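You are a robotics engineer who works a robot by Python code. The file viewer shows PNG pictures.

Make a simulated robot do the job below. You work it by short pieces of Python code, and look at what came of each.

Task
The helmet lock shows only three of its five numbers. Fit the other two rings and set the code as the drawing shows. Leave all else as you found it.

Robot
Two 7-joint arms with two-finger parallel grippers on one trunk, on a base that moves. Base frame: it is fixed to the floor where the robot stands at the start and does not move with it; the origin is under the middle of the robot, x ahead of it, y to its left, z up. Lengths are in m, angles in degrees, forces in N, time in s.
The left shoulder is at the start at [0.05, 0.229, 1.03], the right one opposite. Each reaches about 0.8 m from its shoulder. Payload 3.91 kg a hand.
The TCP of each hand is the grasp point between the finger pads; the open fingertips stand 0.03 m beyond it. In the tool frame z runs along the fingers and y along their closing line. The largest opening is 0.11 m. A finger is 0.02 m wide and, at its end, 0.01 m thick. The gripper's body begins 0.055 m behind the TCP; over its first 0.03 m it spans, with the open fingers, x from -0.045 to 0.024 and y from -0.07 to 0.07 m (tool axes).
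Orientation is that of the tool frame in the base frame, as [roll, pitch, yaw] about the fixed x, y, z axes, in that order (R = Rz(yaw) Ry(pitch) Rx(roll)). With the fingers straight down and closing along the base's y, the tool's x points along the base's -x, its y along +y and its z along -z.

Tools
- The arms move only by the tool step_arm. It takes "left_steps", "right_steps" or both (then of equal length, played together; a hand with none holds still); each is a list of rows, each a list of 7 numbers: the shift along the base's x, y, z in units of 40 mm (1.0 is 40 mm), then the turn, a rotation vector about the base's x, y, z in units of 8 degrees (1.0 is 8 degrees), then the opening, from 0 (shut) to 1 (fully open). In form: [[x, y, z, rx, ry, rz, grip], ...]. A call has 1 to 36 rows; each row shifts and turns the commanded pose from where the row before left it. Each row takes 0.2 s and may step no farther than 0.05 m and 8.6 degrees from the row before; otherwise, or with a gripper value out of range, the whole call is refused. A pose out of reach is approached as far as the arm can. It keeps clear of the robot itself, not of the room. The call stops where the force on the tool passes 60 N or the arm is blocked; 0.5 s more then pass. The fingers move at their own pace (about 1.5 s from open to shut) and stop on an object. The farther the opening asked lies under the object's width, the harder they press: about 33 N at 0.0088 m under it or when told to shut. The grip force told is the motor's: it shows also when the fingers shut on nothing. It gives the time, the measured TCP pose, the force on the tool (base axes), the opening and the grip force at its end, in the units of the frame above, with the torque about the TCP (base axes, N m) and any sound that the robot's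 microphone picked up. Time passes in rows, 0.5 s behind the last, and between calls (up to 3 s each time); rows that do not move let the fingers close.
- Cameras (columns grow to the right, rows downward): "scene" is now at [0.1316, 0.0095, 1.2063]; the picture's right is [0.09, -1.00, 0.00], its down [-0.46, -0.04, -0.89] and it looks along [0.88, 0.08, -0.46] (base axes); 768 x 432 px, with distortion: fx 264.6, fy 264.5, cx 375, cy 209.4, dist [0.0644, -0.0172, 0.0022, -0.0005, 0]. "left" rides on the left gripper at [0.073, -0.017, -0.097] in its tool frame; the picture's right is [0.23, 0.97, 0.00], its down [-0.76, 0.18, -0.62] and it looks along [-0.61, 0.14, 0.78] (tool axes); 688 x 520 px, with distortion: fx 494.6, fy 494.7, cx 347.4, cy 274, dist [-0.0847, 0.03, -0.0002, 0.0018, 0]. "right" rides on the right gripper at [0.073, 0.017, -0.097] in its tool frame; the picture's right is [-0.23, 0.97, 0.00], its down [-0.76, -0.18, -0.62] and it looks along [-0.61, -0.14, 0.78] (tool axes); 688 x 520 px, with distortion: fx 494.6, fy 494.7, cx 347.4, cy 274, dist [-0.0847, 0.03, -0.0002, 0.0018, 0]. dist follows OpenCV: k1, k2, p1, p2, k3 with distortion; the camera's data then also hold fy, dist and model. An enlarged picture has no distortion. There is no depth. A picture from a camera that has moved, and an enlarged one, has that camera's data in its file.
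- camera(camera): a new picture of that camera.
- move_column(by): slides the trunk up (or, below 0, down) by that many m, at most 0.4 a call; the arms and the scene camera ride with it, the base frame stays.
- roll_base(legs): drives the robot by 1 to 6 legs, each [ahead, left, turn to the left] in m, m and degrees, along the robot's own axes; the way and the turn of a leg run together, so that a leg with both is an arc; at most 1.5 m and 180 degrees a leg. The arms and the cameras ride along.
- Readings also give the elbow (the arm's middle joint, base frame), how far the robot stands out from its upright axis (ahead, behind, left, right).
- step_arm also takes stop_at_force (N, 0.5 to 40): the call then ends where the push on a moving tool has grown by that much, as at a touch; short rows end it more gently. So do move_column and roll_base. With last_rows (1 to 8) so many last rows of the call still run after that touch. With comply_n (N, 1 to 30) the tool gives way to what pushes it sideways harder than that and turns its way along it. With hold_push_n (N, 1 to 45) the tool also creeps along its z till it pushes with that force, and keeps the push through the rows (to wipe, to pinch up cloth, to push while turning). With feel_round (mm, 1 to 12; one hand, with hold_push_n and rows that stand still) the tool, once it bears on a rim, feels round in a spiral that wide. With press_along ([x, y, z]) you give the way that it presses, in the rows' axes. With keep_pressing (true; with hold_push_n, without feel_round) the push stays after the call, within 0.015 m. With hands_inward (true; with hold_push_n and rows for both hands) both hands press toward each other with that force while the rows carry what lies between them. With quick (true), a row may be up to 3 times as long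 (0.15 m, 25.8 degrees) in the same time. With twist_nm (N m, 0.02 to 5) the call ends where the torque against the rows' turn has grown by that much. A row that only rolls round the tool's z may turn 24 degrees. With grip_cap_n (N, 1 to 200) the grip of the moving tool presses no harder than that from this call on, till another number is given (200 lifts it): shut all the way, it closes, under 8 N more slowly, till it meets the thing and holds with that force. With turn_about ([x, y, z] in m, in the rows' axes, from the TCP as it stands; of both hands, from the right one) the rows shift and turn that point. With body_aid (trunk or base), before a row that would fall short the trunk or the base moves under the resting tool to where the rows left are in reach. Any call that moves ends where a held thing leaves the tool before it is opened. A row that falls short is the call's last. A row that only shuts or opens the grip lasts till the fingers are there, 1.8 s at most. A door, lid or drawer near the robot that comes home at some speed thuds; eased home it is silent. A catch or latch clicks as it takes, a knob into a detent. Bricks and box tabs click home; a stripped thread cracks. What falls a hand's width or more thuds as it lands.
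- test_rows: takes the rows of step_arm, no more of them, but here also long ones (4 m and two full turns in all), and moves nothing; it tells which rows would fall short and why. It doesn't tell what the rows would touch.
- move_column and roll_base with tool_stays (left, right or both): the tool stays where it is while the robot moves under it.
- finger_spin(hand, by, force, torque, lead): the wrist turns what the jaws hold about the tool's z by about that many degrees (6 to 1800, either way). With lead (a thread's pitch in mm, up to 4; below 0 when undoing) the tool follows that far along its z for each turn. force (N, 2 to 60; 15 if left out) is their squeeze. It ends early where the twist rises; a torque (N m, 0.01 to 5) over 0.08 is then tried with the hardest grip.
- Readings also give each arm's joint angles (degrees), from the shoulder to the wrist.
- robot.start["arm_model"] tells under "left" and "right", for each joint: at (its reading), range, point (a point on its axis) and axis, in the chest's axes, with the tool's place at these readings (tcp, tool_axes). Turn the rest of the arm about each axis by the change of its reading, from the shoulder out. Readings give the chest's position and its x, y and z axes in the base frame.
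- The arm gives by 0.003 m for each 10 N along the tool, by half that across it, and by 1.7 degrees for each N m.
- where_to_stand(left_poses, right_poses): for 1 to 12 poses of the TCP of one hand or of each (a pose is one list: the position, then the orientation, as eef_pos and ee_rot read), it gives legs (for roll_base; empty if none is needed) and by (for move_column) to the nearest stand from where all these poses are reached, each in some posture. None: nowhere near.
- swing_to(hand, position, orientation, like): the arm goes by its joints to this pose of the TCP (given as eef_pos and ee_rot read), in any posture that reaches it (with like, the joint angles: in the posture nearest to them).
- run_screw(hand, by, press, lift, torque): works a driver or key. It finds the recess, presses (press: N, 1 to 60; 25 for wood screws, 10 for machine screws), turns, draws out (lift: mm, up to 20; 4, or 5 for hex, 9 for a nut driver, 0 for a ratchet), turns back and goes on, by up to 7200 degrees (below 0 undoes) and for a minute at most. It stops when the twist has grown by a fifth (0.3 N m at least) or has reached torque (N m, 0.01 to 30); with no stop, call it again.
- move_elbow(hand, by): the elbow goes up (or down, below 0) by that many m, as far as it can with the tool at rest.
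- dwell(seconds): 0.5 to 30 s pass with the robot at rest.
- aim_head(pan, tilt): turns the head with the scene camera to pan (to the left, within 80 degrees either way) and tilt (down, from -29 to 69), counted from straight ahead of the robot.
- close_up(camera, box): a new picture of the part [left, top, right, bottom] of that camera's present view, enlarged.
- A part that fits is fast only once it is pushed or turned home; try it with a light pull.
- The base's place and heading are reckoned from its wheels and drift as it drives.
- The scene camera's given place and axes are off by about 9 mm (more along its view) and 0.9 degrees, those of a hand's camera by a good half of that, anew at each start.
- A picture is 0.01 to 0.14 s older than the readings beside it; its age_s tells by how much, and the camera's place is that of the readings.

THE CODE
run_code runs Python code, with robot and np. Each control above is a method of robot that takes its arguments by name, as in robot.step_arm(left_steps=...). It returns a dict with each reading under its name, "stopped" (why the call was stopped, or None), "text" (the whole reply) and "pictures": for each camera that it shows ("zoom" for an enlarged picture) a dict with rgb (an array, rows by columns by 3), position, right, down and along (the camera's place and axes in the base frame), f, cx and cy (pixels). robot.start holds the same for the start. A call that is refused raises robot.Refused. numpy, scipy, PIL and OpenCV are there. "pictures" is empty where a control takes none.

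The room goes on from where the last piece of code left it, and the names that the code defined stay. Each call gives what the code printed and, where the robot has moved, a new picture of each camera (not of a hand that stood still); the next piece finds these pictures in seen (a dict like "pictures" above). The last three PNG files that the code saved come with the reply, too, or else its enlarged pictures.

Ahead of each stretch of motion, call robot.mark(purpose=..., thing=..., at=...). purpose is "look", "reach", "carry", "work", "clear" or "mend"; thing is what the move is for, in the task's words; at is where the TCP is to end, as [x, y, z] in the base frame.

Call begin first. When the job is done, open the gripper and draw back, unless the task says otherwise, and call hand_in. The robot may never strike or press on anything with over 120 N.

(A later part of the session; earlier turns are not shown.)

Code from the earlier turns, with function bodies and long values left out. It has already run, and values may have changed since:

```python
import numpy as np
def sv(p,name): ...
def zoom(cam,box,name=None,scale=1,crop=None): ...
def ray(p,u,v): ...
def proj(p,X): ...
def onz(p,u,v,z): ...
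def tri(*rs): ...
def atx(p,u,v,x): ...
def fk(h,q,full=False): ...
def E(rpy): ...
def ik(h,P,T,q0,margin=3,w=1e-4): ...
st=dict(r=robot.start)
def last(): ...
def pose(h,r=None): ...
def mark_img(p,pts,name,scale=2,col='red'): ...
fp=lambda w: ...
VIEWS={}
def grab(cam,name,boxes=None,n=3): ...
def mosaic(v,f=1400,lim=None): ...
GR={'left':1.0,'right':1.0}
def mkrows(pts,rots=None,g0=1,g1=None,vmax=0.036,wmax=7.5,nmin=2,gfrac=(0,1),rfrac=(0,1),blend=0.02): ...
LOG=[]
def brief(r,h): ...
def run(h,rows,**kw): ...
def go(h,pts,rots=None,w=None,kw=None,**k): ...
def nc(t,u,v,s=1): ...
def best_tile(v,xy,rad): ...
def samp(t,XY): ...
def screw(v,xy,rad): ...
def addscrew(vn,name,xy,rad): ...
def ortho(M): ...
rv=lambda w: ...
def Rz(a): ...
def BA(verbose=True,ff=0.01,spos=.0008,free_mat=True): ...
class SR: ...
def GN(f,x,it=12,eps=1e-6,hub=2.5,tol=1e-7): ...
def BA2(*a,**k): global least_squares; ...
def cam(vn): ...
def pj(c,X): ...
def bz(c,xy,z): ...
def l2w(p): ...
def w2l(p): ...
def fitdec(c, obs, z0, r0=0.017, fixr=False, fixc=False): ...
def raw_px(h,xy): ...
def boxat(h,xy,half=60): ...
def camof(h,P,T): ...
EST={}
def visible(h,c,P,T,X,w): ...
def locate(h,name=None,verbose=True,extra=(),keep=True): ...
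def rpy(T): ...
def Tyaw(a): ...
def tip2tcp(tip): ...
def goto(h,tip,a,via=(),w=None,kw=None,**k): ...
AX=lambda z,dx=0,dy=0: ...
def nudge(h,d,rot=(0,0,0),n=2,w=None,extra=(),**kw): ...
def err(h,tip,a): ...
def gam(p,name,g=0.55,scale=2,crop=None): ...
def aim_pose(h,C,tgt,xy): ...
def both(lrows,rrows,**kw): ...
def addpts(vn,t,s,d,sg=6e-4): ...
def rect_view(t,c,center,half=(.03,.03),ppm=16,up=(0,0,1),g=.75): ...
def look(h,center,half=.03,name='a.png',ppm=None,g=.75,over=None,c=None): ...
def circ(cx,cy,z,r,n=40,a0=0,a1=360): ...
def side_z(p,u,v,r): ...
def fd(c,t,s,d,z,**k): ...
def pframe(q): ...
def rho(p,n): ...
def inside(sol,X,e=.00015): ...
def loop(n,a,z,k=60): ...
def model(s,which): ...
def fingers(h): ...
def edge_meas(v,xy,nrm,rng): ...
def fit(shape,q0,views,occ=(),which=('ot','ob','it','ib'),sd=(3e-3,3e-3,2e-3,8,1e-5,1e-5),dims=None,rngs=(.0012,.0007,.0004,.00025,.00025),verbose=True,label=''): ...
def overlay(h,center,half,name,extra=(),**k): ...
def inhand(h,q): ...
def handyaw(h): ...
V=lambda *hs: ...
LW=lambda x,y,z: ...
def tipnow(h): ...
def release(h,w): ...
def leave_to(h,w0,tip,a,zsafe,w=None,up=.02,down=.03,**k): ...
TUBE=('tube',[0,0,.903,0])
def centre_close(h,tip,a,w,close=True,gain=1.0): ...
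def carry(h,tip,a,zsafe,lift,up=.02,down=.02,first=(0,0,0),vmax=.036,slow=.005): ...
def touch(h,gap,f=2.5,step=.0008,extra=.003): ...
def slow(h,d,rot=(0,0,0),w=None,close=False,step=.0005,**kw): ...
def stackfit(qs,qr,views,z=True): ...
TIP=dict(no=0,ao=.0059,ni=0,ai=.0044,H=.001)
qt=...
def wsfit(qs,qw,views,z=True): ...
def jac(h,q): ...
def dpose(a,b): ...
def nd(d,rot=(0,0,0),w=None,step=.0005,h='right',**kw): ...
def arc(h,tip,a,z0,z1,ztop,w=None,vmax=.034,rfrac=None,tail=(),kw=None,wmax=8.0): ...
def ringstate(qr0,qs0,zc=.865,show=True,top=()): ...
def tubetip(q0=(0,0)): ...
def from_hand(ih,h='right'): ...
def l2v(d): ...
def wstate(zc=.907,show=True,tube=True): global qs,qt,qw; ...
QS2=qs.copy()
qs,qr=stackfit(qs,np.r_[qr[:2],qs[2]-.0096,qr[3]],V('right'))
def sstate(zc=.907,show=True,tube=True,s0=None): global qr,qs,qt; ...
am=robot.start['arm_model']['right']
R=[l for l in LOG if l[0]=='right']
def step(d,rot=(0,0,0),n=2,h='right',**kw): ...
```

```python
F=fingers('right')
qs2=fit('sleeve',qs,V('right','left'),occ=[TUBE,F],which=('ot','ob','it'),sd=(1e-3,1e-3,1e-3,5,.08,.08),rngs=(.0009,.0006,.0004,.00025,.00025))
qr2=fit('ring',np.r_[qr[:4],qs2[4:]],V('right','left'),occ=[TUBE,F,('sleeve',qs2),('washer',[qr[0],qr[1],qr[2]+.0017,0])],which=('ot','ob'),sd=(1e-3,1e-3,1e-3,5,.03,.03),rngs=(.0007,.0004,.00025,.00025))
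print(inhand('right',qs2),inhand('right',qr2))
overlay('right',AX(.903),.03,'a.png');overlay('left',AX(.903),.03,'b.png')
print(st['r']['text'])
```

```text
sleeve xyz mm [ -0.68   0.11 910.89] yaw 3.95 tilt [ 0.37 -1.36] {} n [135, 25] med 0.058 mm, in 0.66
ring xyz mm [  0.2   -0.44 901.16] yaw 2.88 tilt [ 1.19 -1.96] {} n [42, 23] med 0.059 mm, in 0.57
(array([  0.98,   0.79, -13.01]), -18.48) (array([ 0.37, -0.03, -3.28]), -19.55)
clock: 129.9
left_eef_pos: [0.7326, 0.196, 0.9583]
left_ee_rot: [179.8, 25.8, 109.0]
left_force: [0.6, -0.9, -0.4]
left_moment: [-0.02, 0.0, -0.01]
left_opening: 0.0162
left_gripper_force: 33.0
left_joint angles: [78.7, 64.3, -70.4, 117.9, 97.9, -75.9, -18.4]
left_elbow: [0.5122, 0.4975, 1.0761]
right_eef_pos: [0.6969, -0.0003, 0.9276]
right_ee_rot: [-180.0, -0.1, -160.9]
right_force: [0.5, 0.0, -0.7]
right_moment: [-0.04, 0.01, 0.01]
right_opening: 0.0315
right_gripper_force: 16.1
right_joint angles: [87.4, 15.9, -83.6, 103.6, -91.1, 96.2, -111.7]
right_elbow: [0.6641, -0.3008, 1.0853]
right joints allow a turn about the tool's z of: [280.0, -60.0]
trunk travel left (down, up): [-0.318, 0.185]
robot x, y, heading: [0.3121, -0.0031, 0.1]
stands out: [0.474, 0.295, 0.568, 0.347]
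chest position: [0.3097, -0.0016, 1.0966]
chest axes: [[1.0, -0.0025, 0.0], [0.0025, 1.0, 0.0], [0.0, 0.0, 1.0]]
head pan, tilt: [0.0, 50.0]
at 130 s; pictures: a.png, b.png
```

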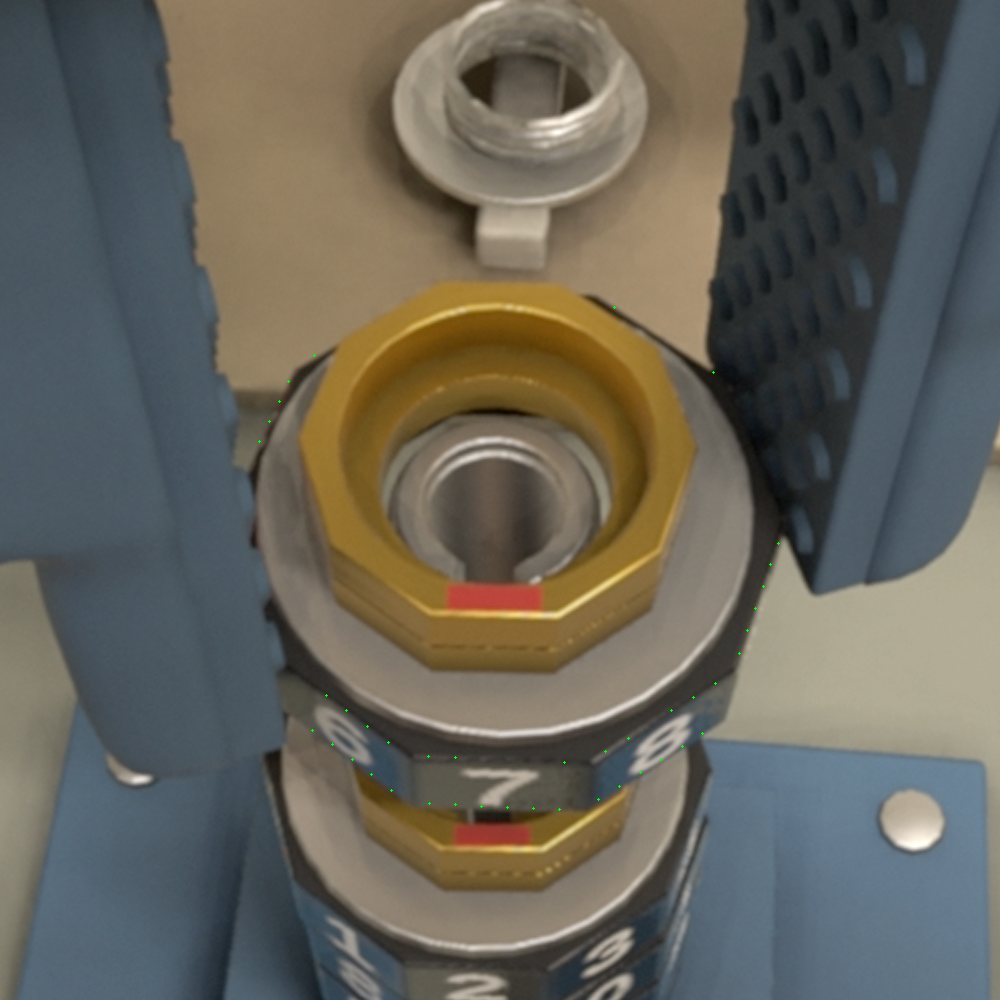

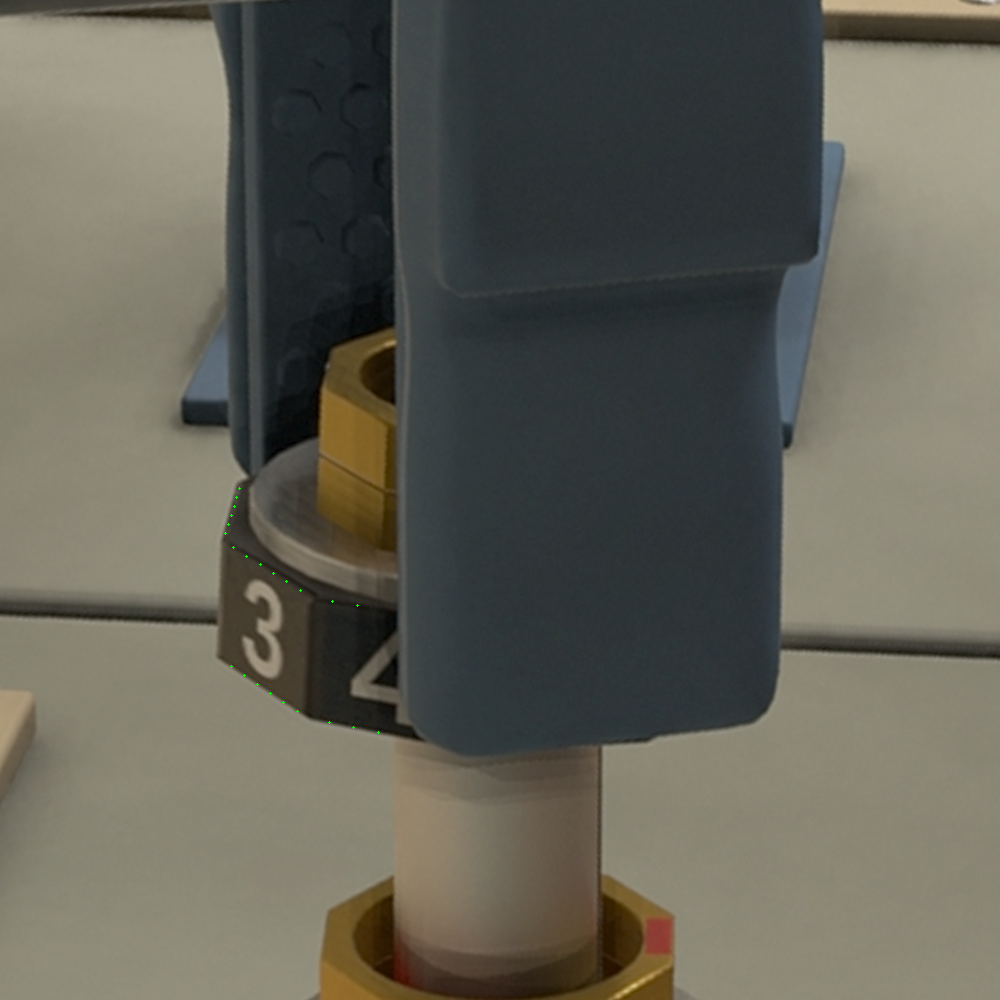

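```python
robot.mark(purpose='carry',thing='number ring (7) with washer and sleeve 1',at=list(map(float,tip2tcp(AX(.8705)))))
IH_s=inhand('right',qs2);IH_r=inhand('right',qr2);TILT=qr2[4:].copy()
def tstate(zc,show=True,s0=None,tube=False,low=None):
    global qs,qr,qt,ql,TILT
    v=locate('right');vL=locate('left');c=AX(zc)
    look('right',c,.03,None);look('left',c,.03,None);F=fingers('right')
    qs=np.r_[from_hand(IH_s),TILT];qr=np.r_[from_hand(IH_r),TILT]
    if s0 is not None: qs[:2]=s0
    qs=fit('sleeve',qs,V('right','left'),occ=[TUBE,F],which=('ot','ob','it'),sd=(1e-3,1e-3,1e-3,5,.04,.04),rngs=(.0009,.0006,.0004,.00025,.00025))
    qr=fit('ring',qr,V('right','left'),occ=[TUBE,F,('sleeve',qs),('washer',[qr[0],qr[1],qr[2]+.0017,0])],which=('ot','ob'),sd=(1e-3,1e-3,1e-3,5,.03,.03),rngs=(.0007,.0004,.00025,.00025))
    print(inhand('right',qr),inhand('right',qs))
    if tube: qt=fit(TIP,[-.0001,.0003,.9028,0],V('right'),occ=[('sleeve',qs),('ring',qr)],which=('ot','it'),sd=(1e-3,1e-3,1e-5,1e-3),rngs=(.0006,.0004,.0003,.0002),label='tube tip')
    if low is not None:
        ql=fit('sleeve',low,V('right','left'),occ=[TUBE,F,('ring',qr),('sleeve',qs)],which=('ot','ob','it'),sd=(1e-3,1e-3,1e-4,2),rngs=(.0007,.0004,.00025,.00025),label='lower sleeve')
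        o,Rm=pframe(qr);b=w2l(o-Rm[:,2]*.0076)[0];print('ring bottom',np.round(b*1000,2),'sleeve - ring bottom',np.round((ql[:3]-b)*1000,2))
    if show: overlay('right',c,.03,'a.png');overlay('left',c,.03,'b.png')
r=step([0.1,0,-4],n=2)
tstate(.9,tube=True)
```

```text
right pos [ 0.6966 -0.0012  0.9229] rot [-180.0, -0.1, -160.9] F [-0.2, -0.1, -0.2] M [-0.03, 0.01, 0.0] open 0.0315 gf 16.0 stop None t 130.6 chest z 1.0966
   > right joints allow a turn about the tool's z of: [280.0, -60.0]
Rv102 P [ 0.6964 -0.0018  0.9234] tip(lock,mm) [  0.76  -0.41 893.37] rpy [180.06  -0.11 199.08] ['sNR', 'sNL', 'sFR', 'mNL'] cost 1.3 sd mm [0.13 0.11 0.1 ]
Lv103 P [0.733  0.1959 0.9591] tip(lock,mm) [ 30.87 187.04 932.11] rpy [179.86  25.82 108.96] ['sNR', 'sNL', 'sFL', 'mNL', 'mFL'] cost 2.4 sd mm [0.15 0.15 0.16]
sleeve xyz mm [ -0.46  -0.04 906.46] yaw 4.22 tilt [ 0.53 -0.96] {} n [132, 23] med 0.049 mm, in 0.69
ring xyz mm [  0.42  -0.61 896.49] yaw 3.94 tilt [ 1.6  -2.88] {} n [49, 24] med 0.066 mm, in 0.63
(array([ 0.4 , -0.06, -3.13]), -18.48) (array([  1.02,   0.79, -13.09]), -18.2)
tube tip xyz mm [ -0.08   0.23 902.8 ] yaw -0.00 tilt [0. 0.] {} n [103] med 0.065 mm, in 0.73
at 131 s; pictures: scene, right, a.png, b.png
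```

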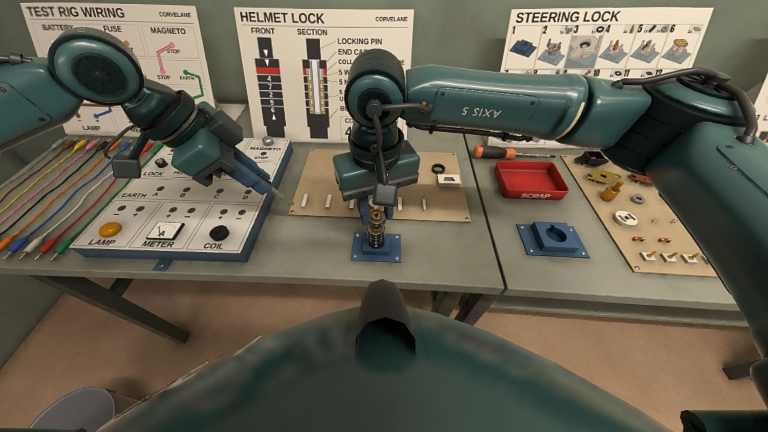

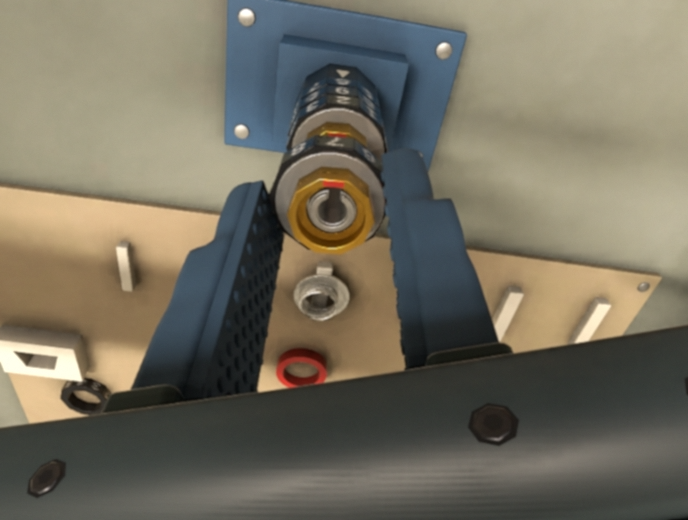

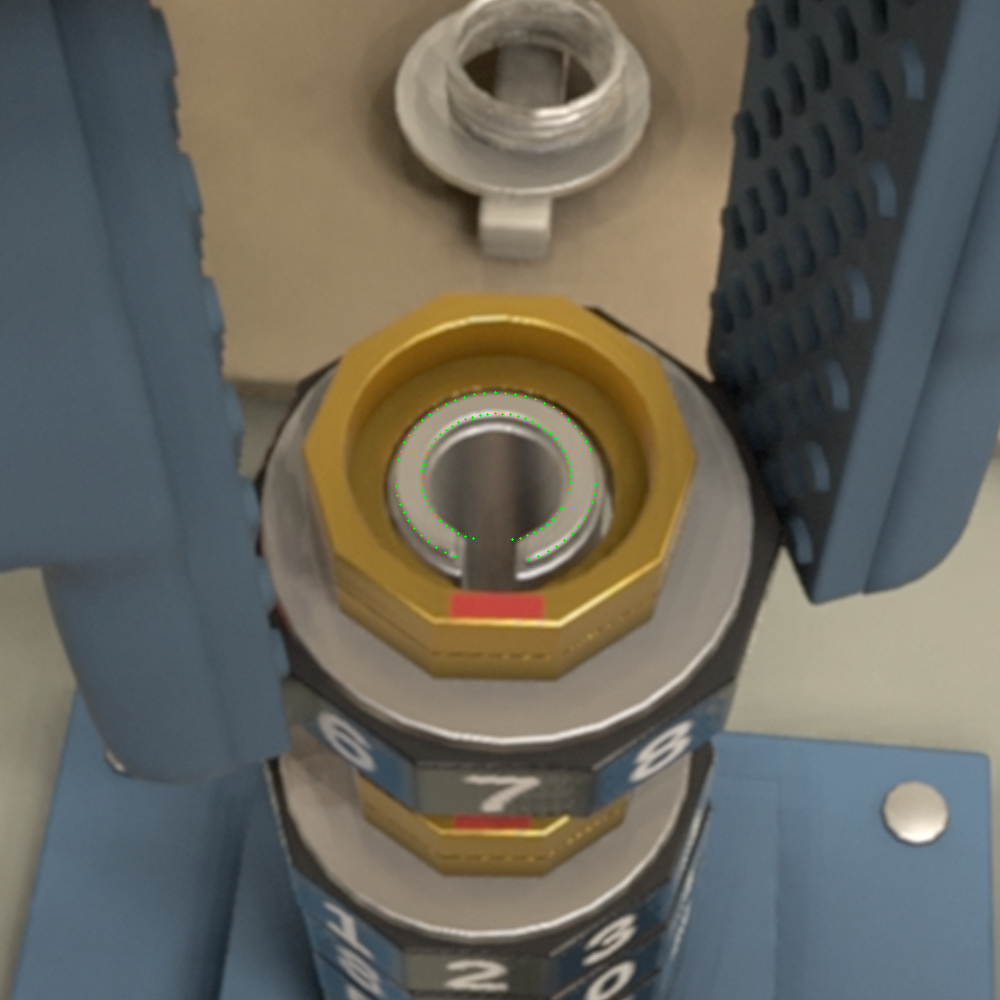

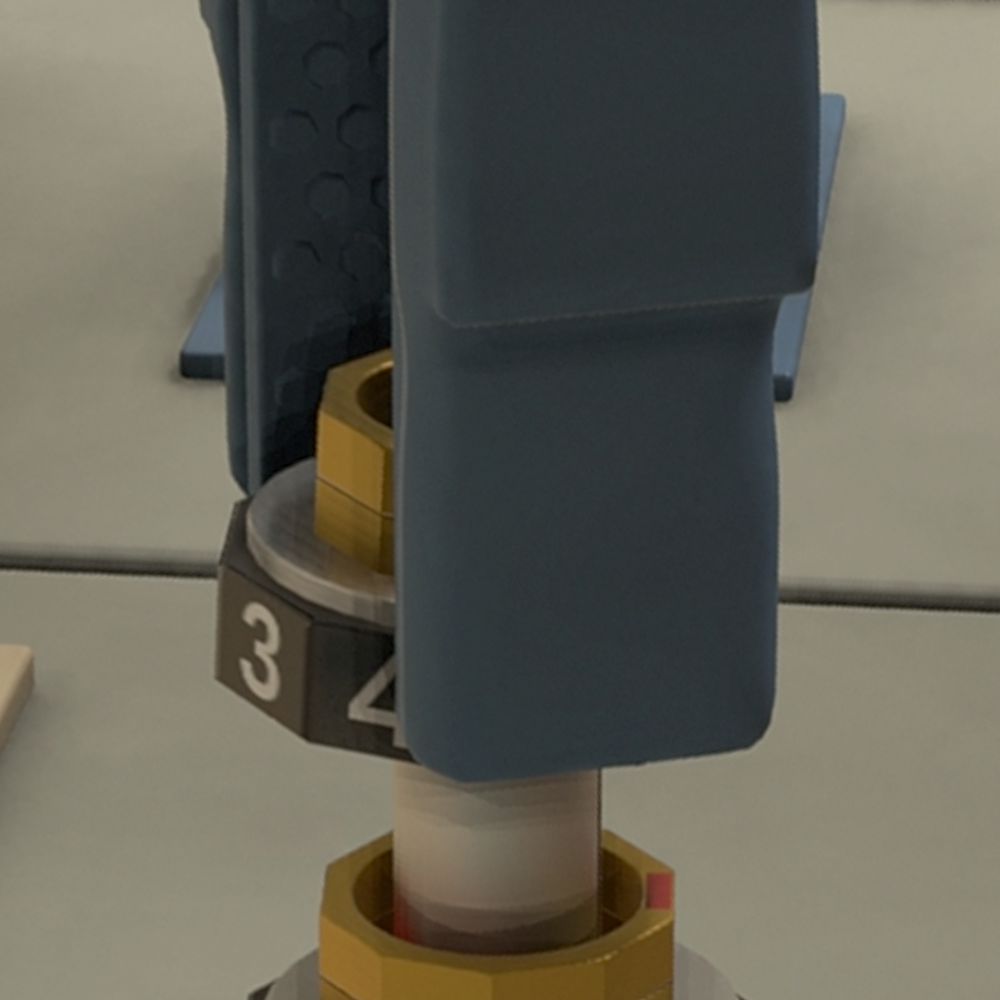

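```python
IH_s=inhand('right',qs);IH_r=inhand('right',qr)
T=EST['right'][1];rot=T[:,1]*2.0
r=step([-.6,1.1,-12.2],rot=rot,n=4,turn_about=[0,0,-.0307])
TILT=np.zeros(2)
tstate(.878,s0=[0,.3],low=QS2)
```

```text
right pos [0.6966 0.0006 0.9116] rot [180.0, -1.8, -160.9] F [-0.7, -0.9, -0.1] M [0.04, -0.01, 0.0] open 0.0315 gf 16.3 stop None t 131.7 chest z 1.0966
   > right joints allow a turn about the tool's z of: [280.0, -60.0]
Rv104 P [ 0.6969 -0.0002  0.912 ] tip(lock,mm) [  0.36   0.88 881.98] rpy [180.03  -1.71 199.09] ['sNR', 'sNL', 'sFR', 'mNL'] cost 2.2 sd mm [0.12 0.1  0.09]
Lv105 P [0.733  0.1958 0.9591] tip(lock,mm) [ 30.89 186.95 932.13] rpy [179.86  25.81 108.96] ['sNR', 'sNL', 'sFL', 'mNR', 'mNL', 'mFL'] cost 2.9 sd mm [0.15 0.13 0.15]
numpy/_core/fromnumeric.py:3860: RuntimeWarning: Mean of empty slice.
  return _methods._mean(a, axis=axis, dtype=dtype,
numpy/_core/_methods.py:144: RuntimeWarning: invalid value encountered in scalar divide
  ret = ret.dtype.type(ret / rcount)
sleeve xyz mm [  0.  300.  895.1] yaw 4.23 tilt [0. 0.] {} n [0, 0] med nan mm, in nan
ring xyz mm [  0.1    0.72 885.08] yaw 3.83 tilt [ 0.67 -1.62] {} n [52, 24] med 0.078 mm, in 0.68
(array([ 0.39, -0.05, -3.09]), -18.6) (array([-113.37,  276.61,  -16.62]), -18.2)
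lower sleeve xyz mm [  0.15   0.58 874.27] yaw 4.36 tilt [-0. -0.] {} n [11, 21] med 0.050 mm, in 0.91
ring bottom [  0.31   0.81 877.49] sleeve - ring bottom [-0.17 -0.23 -3.21]
at 132 s; pictures: scene, right, a.png, b.png
```

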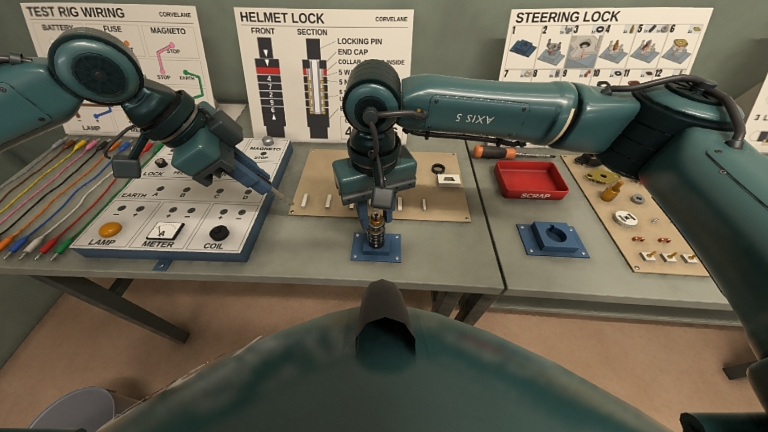

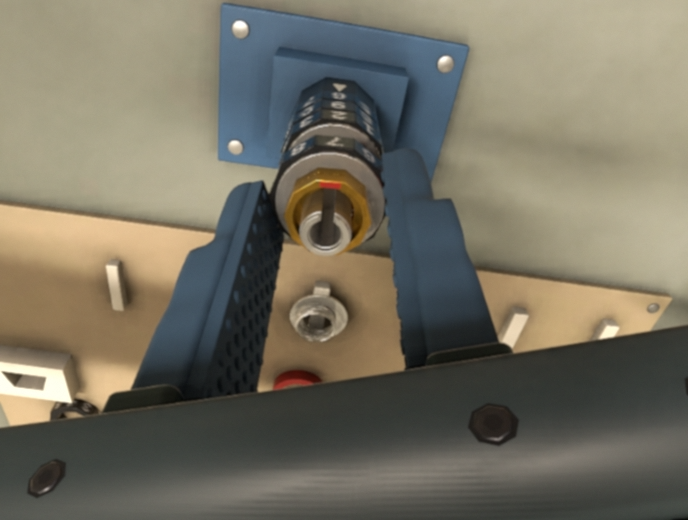

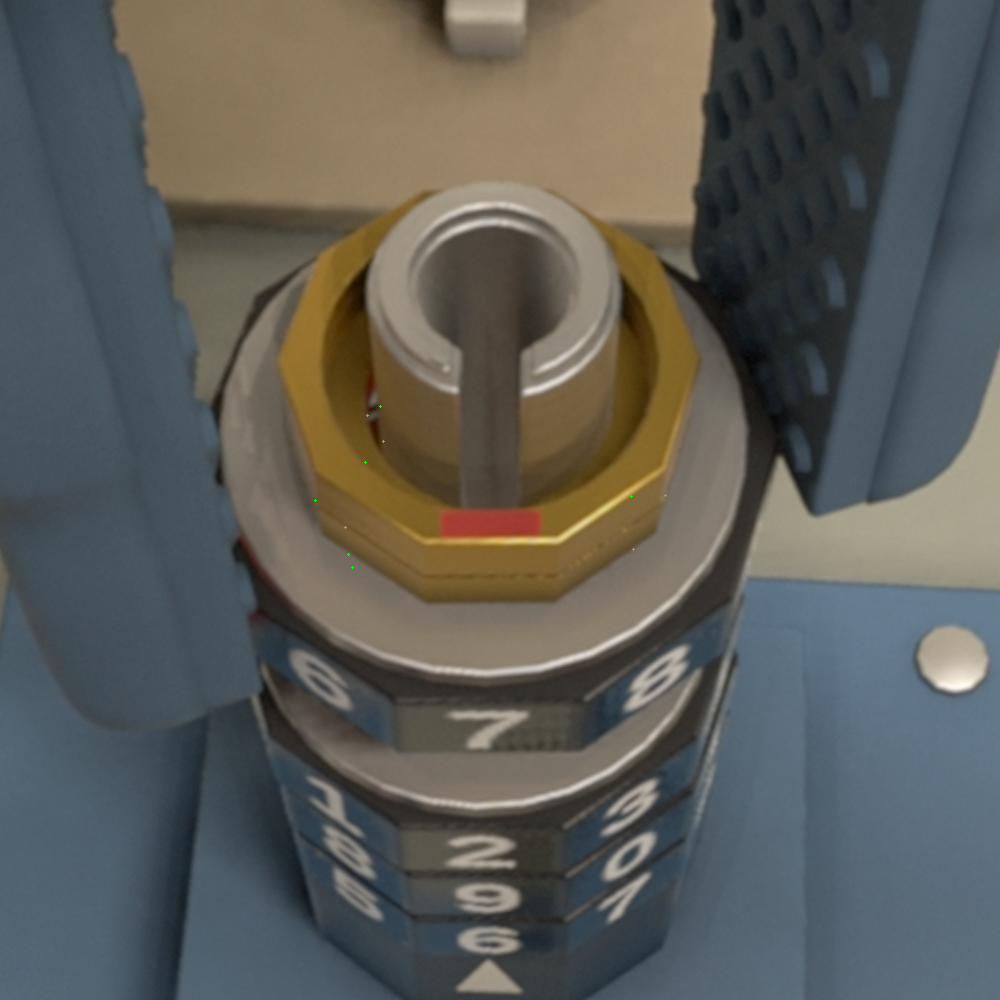

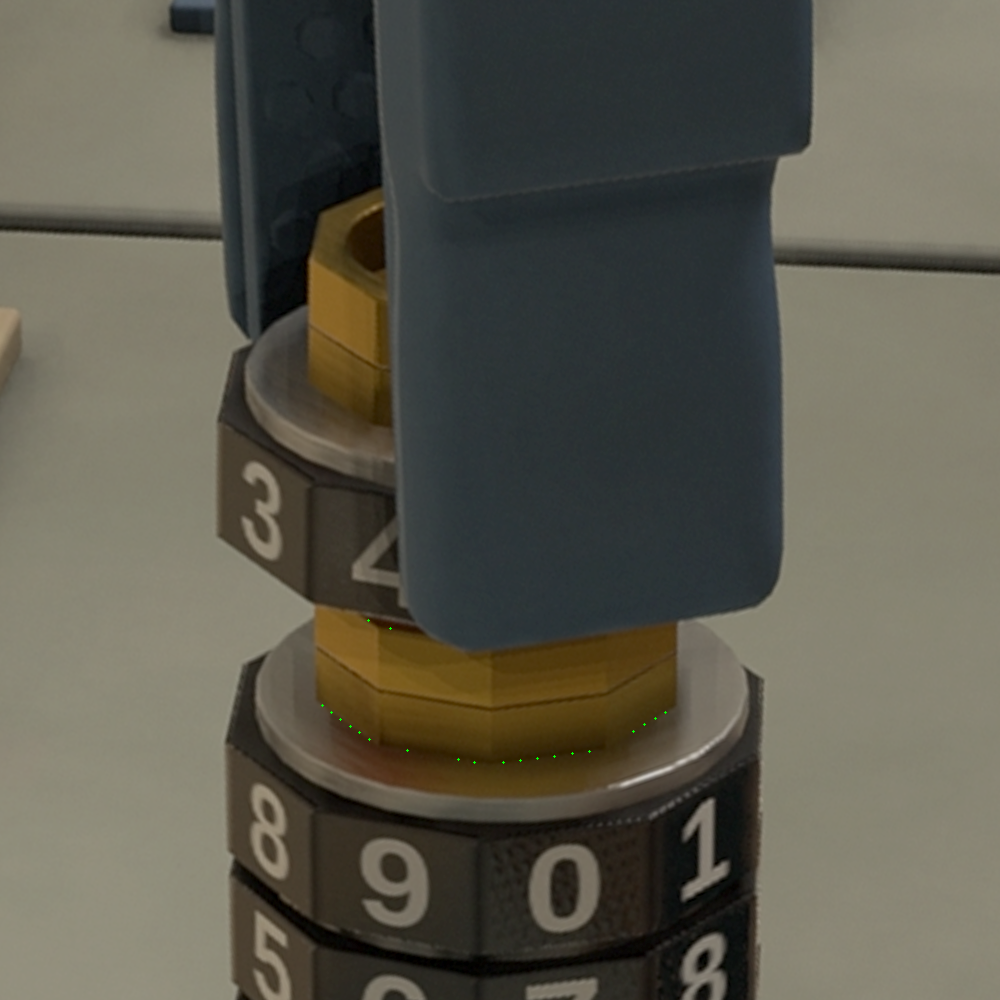

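```python
IH_r=inhand('right',qr);TILT=qr[4:].copy()
tstate(.878,s0=[0,.0003],low=QS2,tube=True)
ql2=fit('sleeve',QS2,V('left'),occ=[TUBE,fingers('right'),('ring',qr)],which=('ot','ob'),sd=(1e-3,1e-3,1e-4,2),rngs=(.0007,.0004,.00025,.00025),label='lower sleeve, left view')
qrl=fit('ring',qr,V('left'),occ=[TUBE,fingers('right'),('sleeve',qs),('washer',[qr[0],qr[1],qr[2]+.0017,0])],which=('ot','ob'),sd=(1e-3,1e-4,1e-3,2,.01,.01),rngs=(.0004,.00025,.00025),label='ring, left view')
q3=fit('ring',[0,.001,.8645,3.6],V('right'),occ=[TUBE,fingers('right'),('ring',qr),('washer',[-.0004,.0013,.8663,0])],which=('ot','ob'),sd=(1e-3,1e-3,1e-4,2),rngs=(.0007,.0004,.00025,.00025),label='ring 2 below, right view')
qw3=fit('washer',[-.0004,.0013,.8663,0],V('right'),occ=[TUBE,fingers('right'),('ring',qr)],which=('ot',),sd=(1e-3,1e-3,1e-5,1e-3),rngs=(.0007,.0004,.00025,.00025),label='washer below, right view')
qw3=fit('washer',[-.0004,.0013,.8663,0],V('left'),occ=[TUBE,fingers('right'),('ring',qr),('sleeve',QS2)],which=('ot',),sd=(1e-3,1e-3,1e-5,1e-3),rngs=(.0007,.0004,.00025,.00025),label='washer below, left view')
```

```text
Rv106 P [ 0.6969 -0.0003  0.9119] tip(lock,mm) [  0.38   0.83 881.92] rpy [179.99  -1.72 199.08] ['sNR', 'sNL', 'sFR', 'mNL'] cost 2.9 sd mm [0.12 0.1  0.09]
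Lv107 P [0.733  0.1958 0.9591] tip(lock,mm) [ 30.89 186.96 932.14] rpy [179.86  25.8  108.96] ['sNR', 'sNL', 'sFL', 'mNL', 'mFL'] cost 3.1 sd mm [0.15 0.15 0.16]
sleeve xyz mm [ -0.14   0.56 894.71] yaw 3.79 tilt [ 0.79 -2.11] {} n [108, 20] med 0.036 mm, in 0.77
ring xyz mm [  0.11   0.67 885.02] yaw 4.01 tilt [ 0.77 -1.82] {} n [46, 24] med 0.083 mm, in 0.61
(array([ 0.4 , -0.04, -3.09]), -18.41) (array([  0.96,  -0.04, -12.77]), -18.63)
tube tip xyz mm [ -0.09   0.24 902.8 ] yaw -0.00 tilt [0. 0.] {} n [100] med 0.069 mm, in 0.77
lower sleeve xyz mm [  0.09   0.64 874.29] yaw 4.63 tilt [-0. -0.] {} n [1, 21] med 0.042 mm, in 1.00
ring bottom [  0.35   0.77 877.42] sleeve - ring bottom [-0.26 -0.13 -3.13]
lower sleeve, left view xyz mm [  0.07   0.64 874.29] yaw 4.74 tilt [-0. -0.] {} n [23] med 0.038 mm, in 0.87
ring, left view xyz mm [  0.24   0.67 885.14] yaw 4.31 tilt [ 0.67 -1.74] {} n [24] med 0.034 mm, in 0.88
ring 2 below, right view xyz mm [ -0.08   0.9  864.5 ] yaw 3.75 tilt [ 0. -0.] {} n [41] med 0.079 mm, in 0.61
washer below, right view xyz mm [ -0.62   1.18 866.3 ] yaw -0.00 tilt [0. 0.] {} n [22] med 0.090 mm, in 0.59
washer below, left view xyz mm [ -0.28   1.04 866.3 ] yaw 0.00 tilt [ 0. -0.] {} n [39] med 0.073 mm, in 0.67
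at 132 s; pictures: a.png, b.png
```

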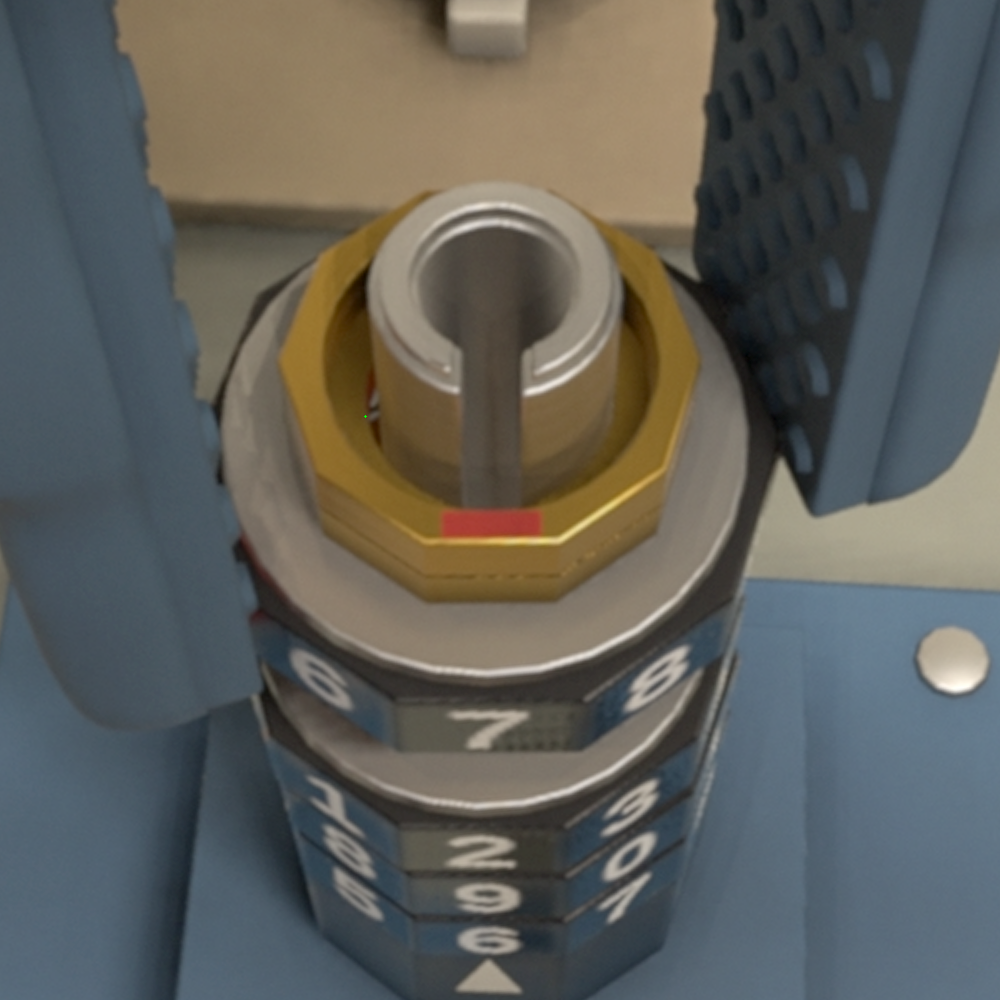

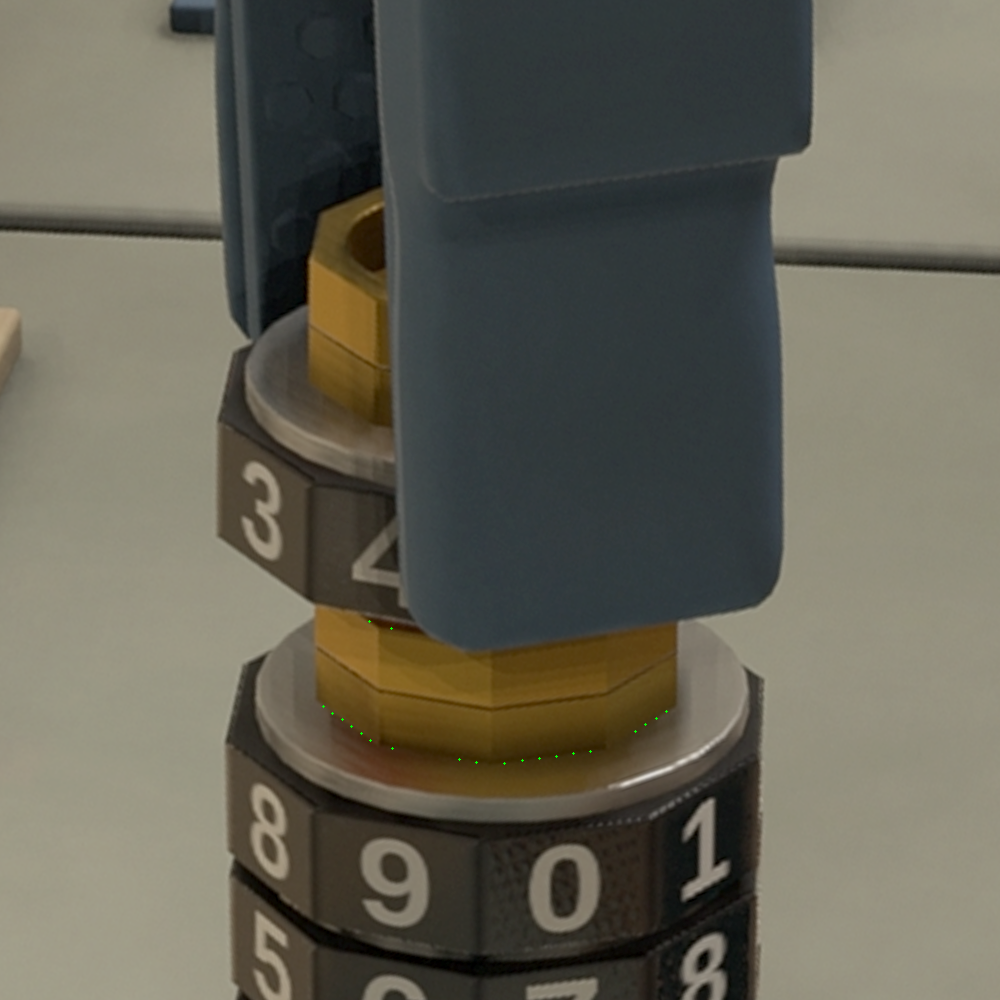

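```python
T=EST['right'][1];rot=T[:,1]*1.7+np.array([0,0,.3])
bt=l2w([.00035,.00077,.8774])[0]-EST['right'][0]
r=step([-.42,-.2,-1.8],rot=rot,n=2,turn_about=list(map(float,bt)))
TILT=np.zeros(2)
def lowcheck(ztop=.8743,q0=None):
    q0=QS2 if q0 is None else q0
    ql2=fit('sleeve',q0,V('left'),occ=[TUBE,fingers('right'),('ring',qr)],which=('ot','ob'),sd=(1e-3,1e-4,1e-4,2),rngs=(.0007,.0004,.00025,.00025),label='lower sleeve, left view')
    qrl=fit('ring',qr,V('left'),occ=[TUBE,fingers('right'),('washer',[qr[0],qr[1],qr[2]+.0017,0])],which=('ot','ob'),sd=(1e-3,1e-4,1e-3,2,.01,.01),rngs=(.0004,.00025,.00025),label='ring, left view')
    q3=fit('ring',[0,.001,ztop-.0098,3.6],V('right'),occ=[TUBE,fingers('right'),('ring',qr),('washer',[-.0004,.0013,ztop-.008,0])],which=('ot','ob'),sd=(1e-3,1e-3,1e-4,2),rngs=(.0007,.0004,.00025,.00025),label='ring below, right view')
tstate(.877,s0=[0,.0003],low=QS2,tube=True);lowcheck()
```

```text
right pos [0.6974 0.0006 0.9083] rot [-179.9, -3.5, -160.5] F [0.6, 0.8, 0.3] M [-0.01, 0.04, -0.04] open 0.0315 gf 16.2 stop None t 132.5 chest z 1.0966
   > right joints allow a turn about the tool's z of: [280.0, -50.0]
Rv108 P [ 0.698  -0.0001  0.9093] tip(lock,mm) [  0.6    0.74 879.36] rpy [180.02  -3.56 199.51] ['sNR', 'sNL', 'sFR'] cost 3.8 sd mm [0.13 0.14 0.1 ]
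Lv109 P [0.733  0.1958 0.9592] tip(lock,mm) [ 30.83 186.93 932.21] rpy [179.85  25.81 108.95] ['sNR', 'sNL', 'sFL', 'mNR', 'mNL', 'mFL'] cost 2.9 sd mm [0.15 0.13 0.15]
sleeve xyz mm [  0.27   0.58 892.37] yaw 4.24 tilt [ 0.02 -0.53] {} n [103, 15] med 0.032 mm, in 0.79
ring xyz mm [  0.36   0.63 882.58] yaw 4.26 tilt [ 0.21 -0.33] {} n [46, 24] med 0.092 mm, in 0.57
(array([ 0.47, -0.01, -3.2 ]), -18.59) (array([  1.18,  -0.02, -12.96]), -18.61)
tube tip xyz mm [ -0.04   0.38 902.8 ] yaw -0.00 tilt [0. 0.] {} n [103] med 0.059 mm, in 0.74
lower sleeve xyz mm [  0.08   0.56 874.27] yaw 4.73 tilt [-0. -0.] {} n [3, 20] med 0.012 mm, in 0.87
ring bottom [  0.4    0.66 874.98] sleeve - ring bottom [-0.32 -0.1  -0.71]
lower sleeve, left view xyz mm [  0.07   0.66 874.31] yaw 4.76 tilt [-0. -0.] {} n [19] med 0.016 mm, in 0.95
ring, left view xyz mm [  0.52   0.63 882.76] yaw 4.56 tilt [0.15 0.1 ] {} n [24] med 0.029 mm, in 0.92
ring below, right view xyz mm [ -0.07   0.94 864.5 ] yaw 3.48 tilt [ 0. -0.] {} n [36] med 0.086 mm, in 0.56
at 132 s; pictures: scene, a.png, b.png
```

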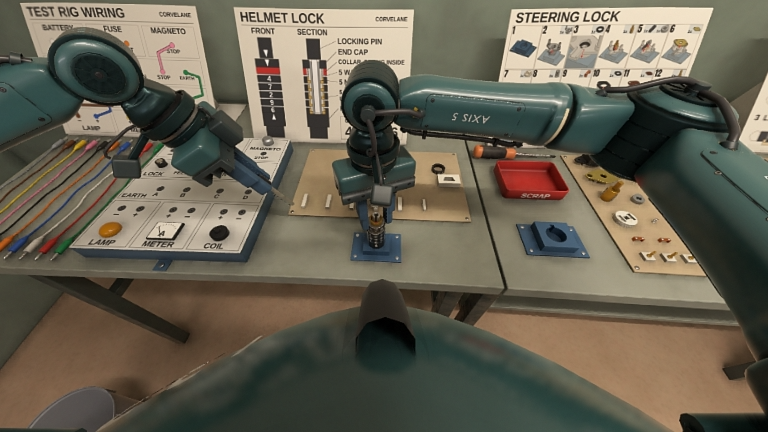

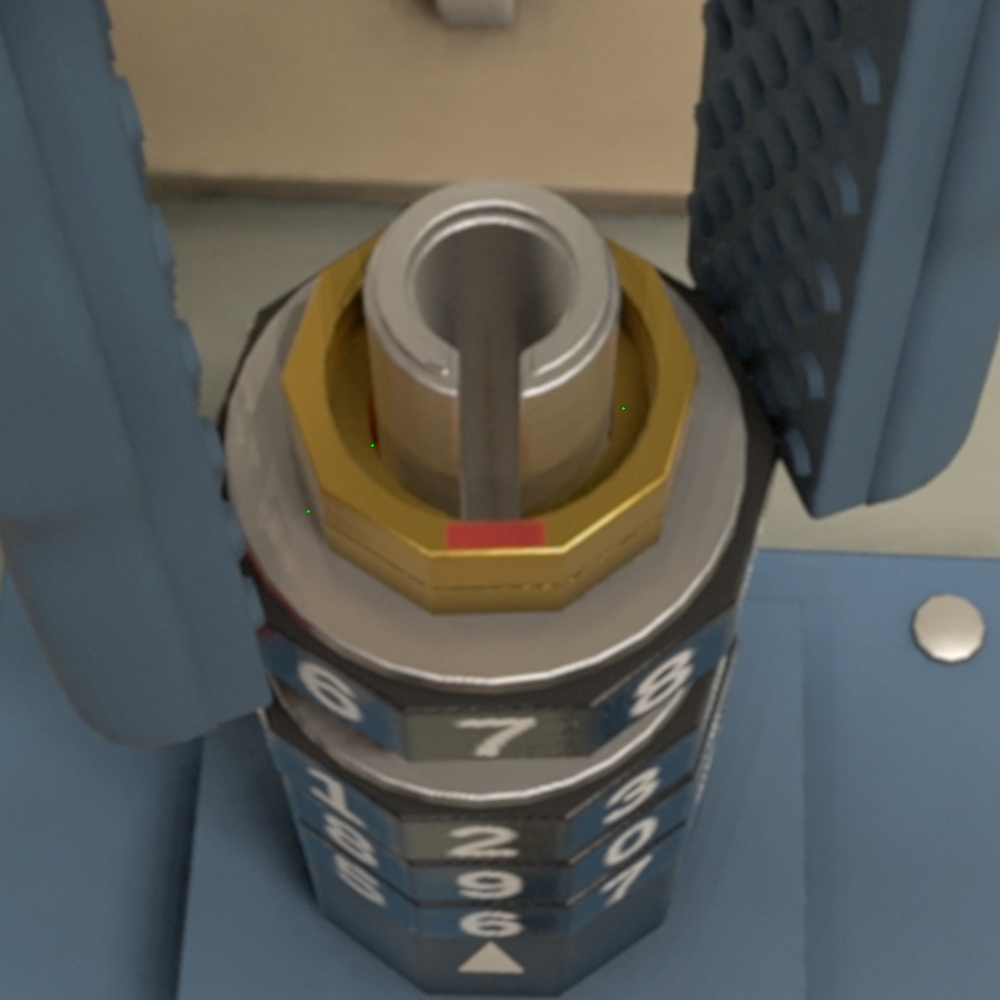

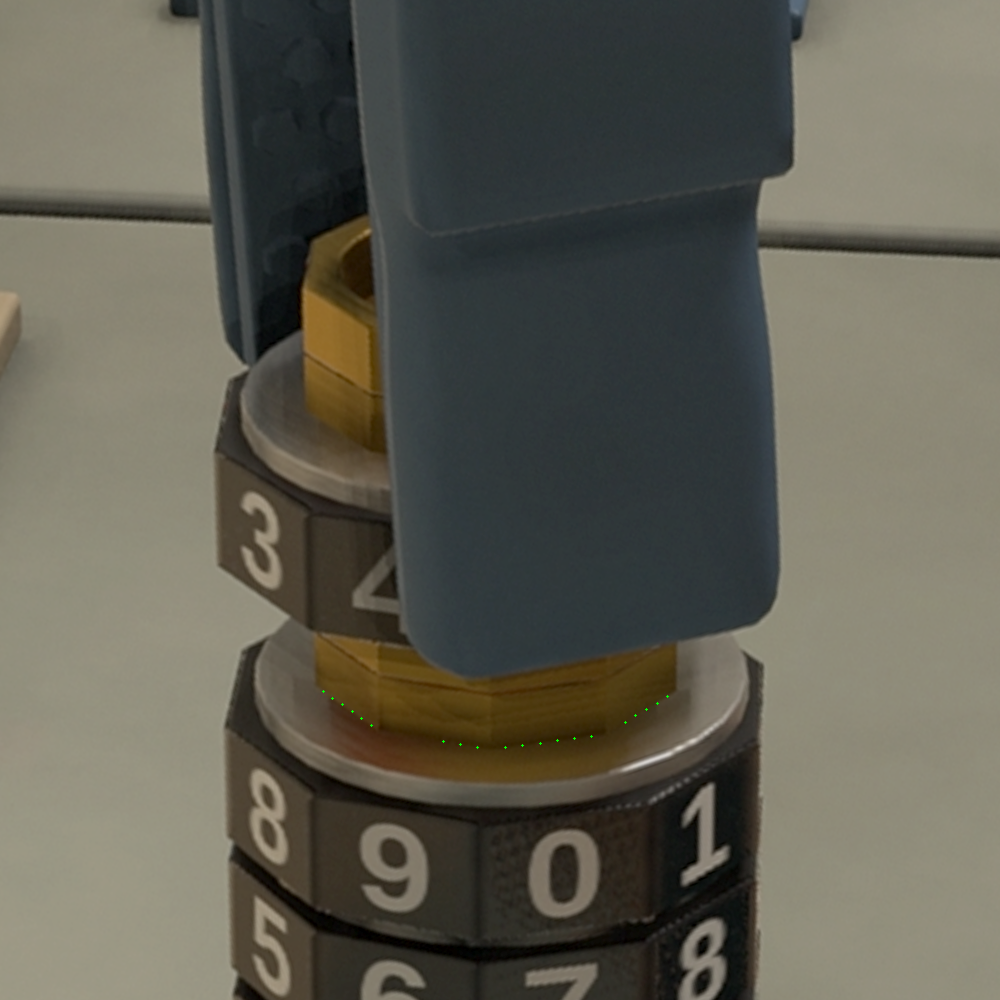

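```python
IH_r=inhand('right',qr);IH_s=inhand('right',qs);TILT=qr[4:].copy()
r=step([-.48,0,0],n=1)
tstate(.877,s0=[0,.0003],low=QS2,tube=True);lowcheck()
```

```text
right pos [0.6972 0.001  0.9089] rot [-179.9, -3.5, -160.5] F [-0.1, 0.1, -0.6] M [0.0, 0.04, 0.02] open 0.0315 gf 15.5 stop None t 132.8 chest z 1.0966
   > right joints allow a turn about the tool's z of: [280.0, -50.0]
Rv110 P [0.6968 0.0002 0.9092] tip(lock,mm) [ -0.56   0.91 879.3 ] rpy [180.09  -3.49 199.56] ['sNR', 'sNL', 'sFR'] cost 4.1 sd mm [0.13 0.14 0.1 ]
Lv111 P [0.733  0.1958 0.9592] tip(lock,mm) [ 30.82 187.   932.16] rpy [179.86  25.82 108.96] ['sNR', 'sNL', 'sFL', 'mNR', 'mNL', 'mFL'] cost 2.4 sd mm [0.15 0.13 0.15]
sleeve xyz mm [ -0.69   0.61 892.27] yaw 4.24 tilt [-0.26 -0.7 ] {} n [104, 18] med 0.035 mm, in 0.77
ring xyz mm [ -0.72   0.74 882.49] yaw 4.35 tilt [ 0.12 -0.17] {} n [44, 24] med 0.106 mm, in 0.49
(array([ 0.41, -0.1 , -3.18]), -18.55) (array([  1.02,  -0.25, -12.94]), -18.67)
tube tip xyz mm [ -0.31   0.48 902.8 ] yaw -0.00 tilt [0. 0.] {} n [101] med 0.064 mm, in 0.78
lower sleeve xyz mm [  0.11   0.41 874.22] yaw 4.57 tilt [-0. -0.] {} n [7, 23] med 0.039 mm, in 0.87
ring bottom [ -0.7    0.76 874.89] sleeve - ring bottom [ 0.82 -0.35 -0.67]
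lower sleeve, left view xyz mm [  0.04   0.65 874.32] yaw 4.90 tilt [-0. -0.] {} n [24] med 0.018 mm, in 0.96
ring, left view xyz mm [ -0.49   0.74 882.69] yaw 4.68 tilt [0.08 0.04] {} n [24] med 0.019 mm, in 0.83
ring below, right view xyz mm [ -0.23   1.01 864.5 ] yaw 3.71 tilt [ 0. -0.] {} n [36] med 0.091 mm, in 0.56
at 133 s; pictures: scene, a.png, b.png
```

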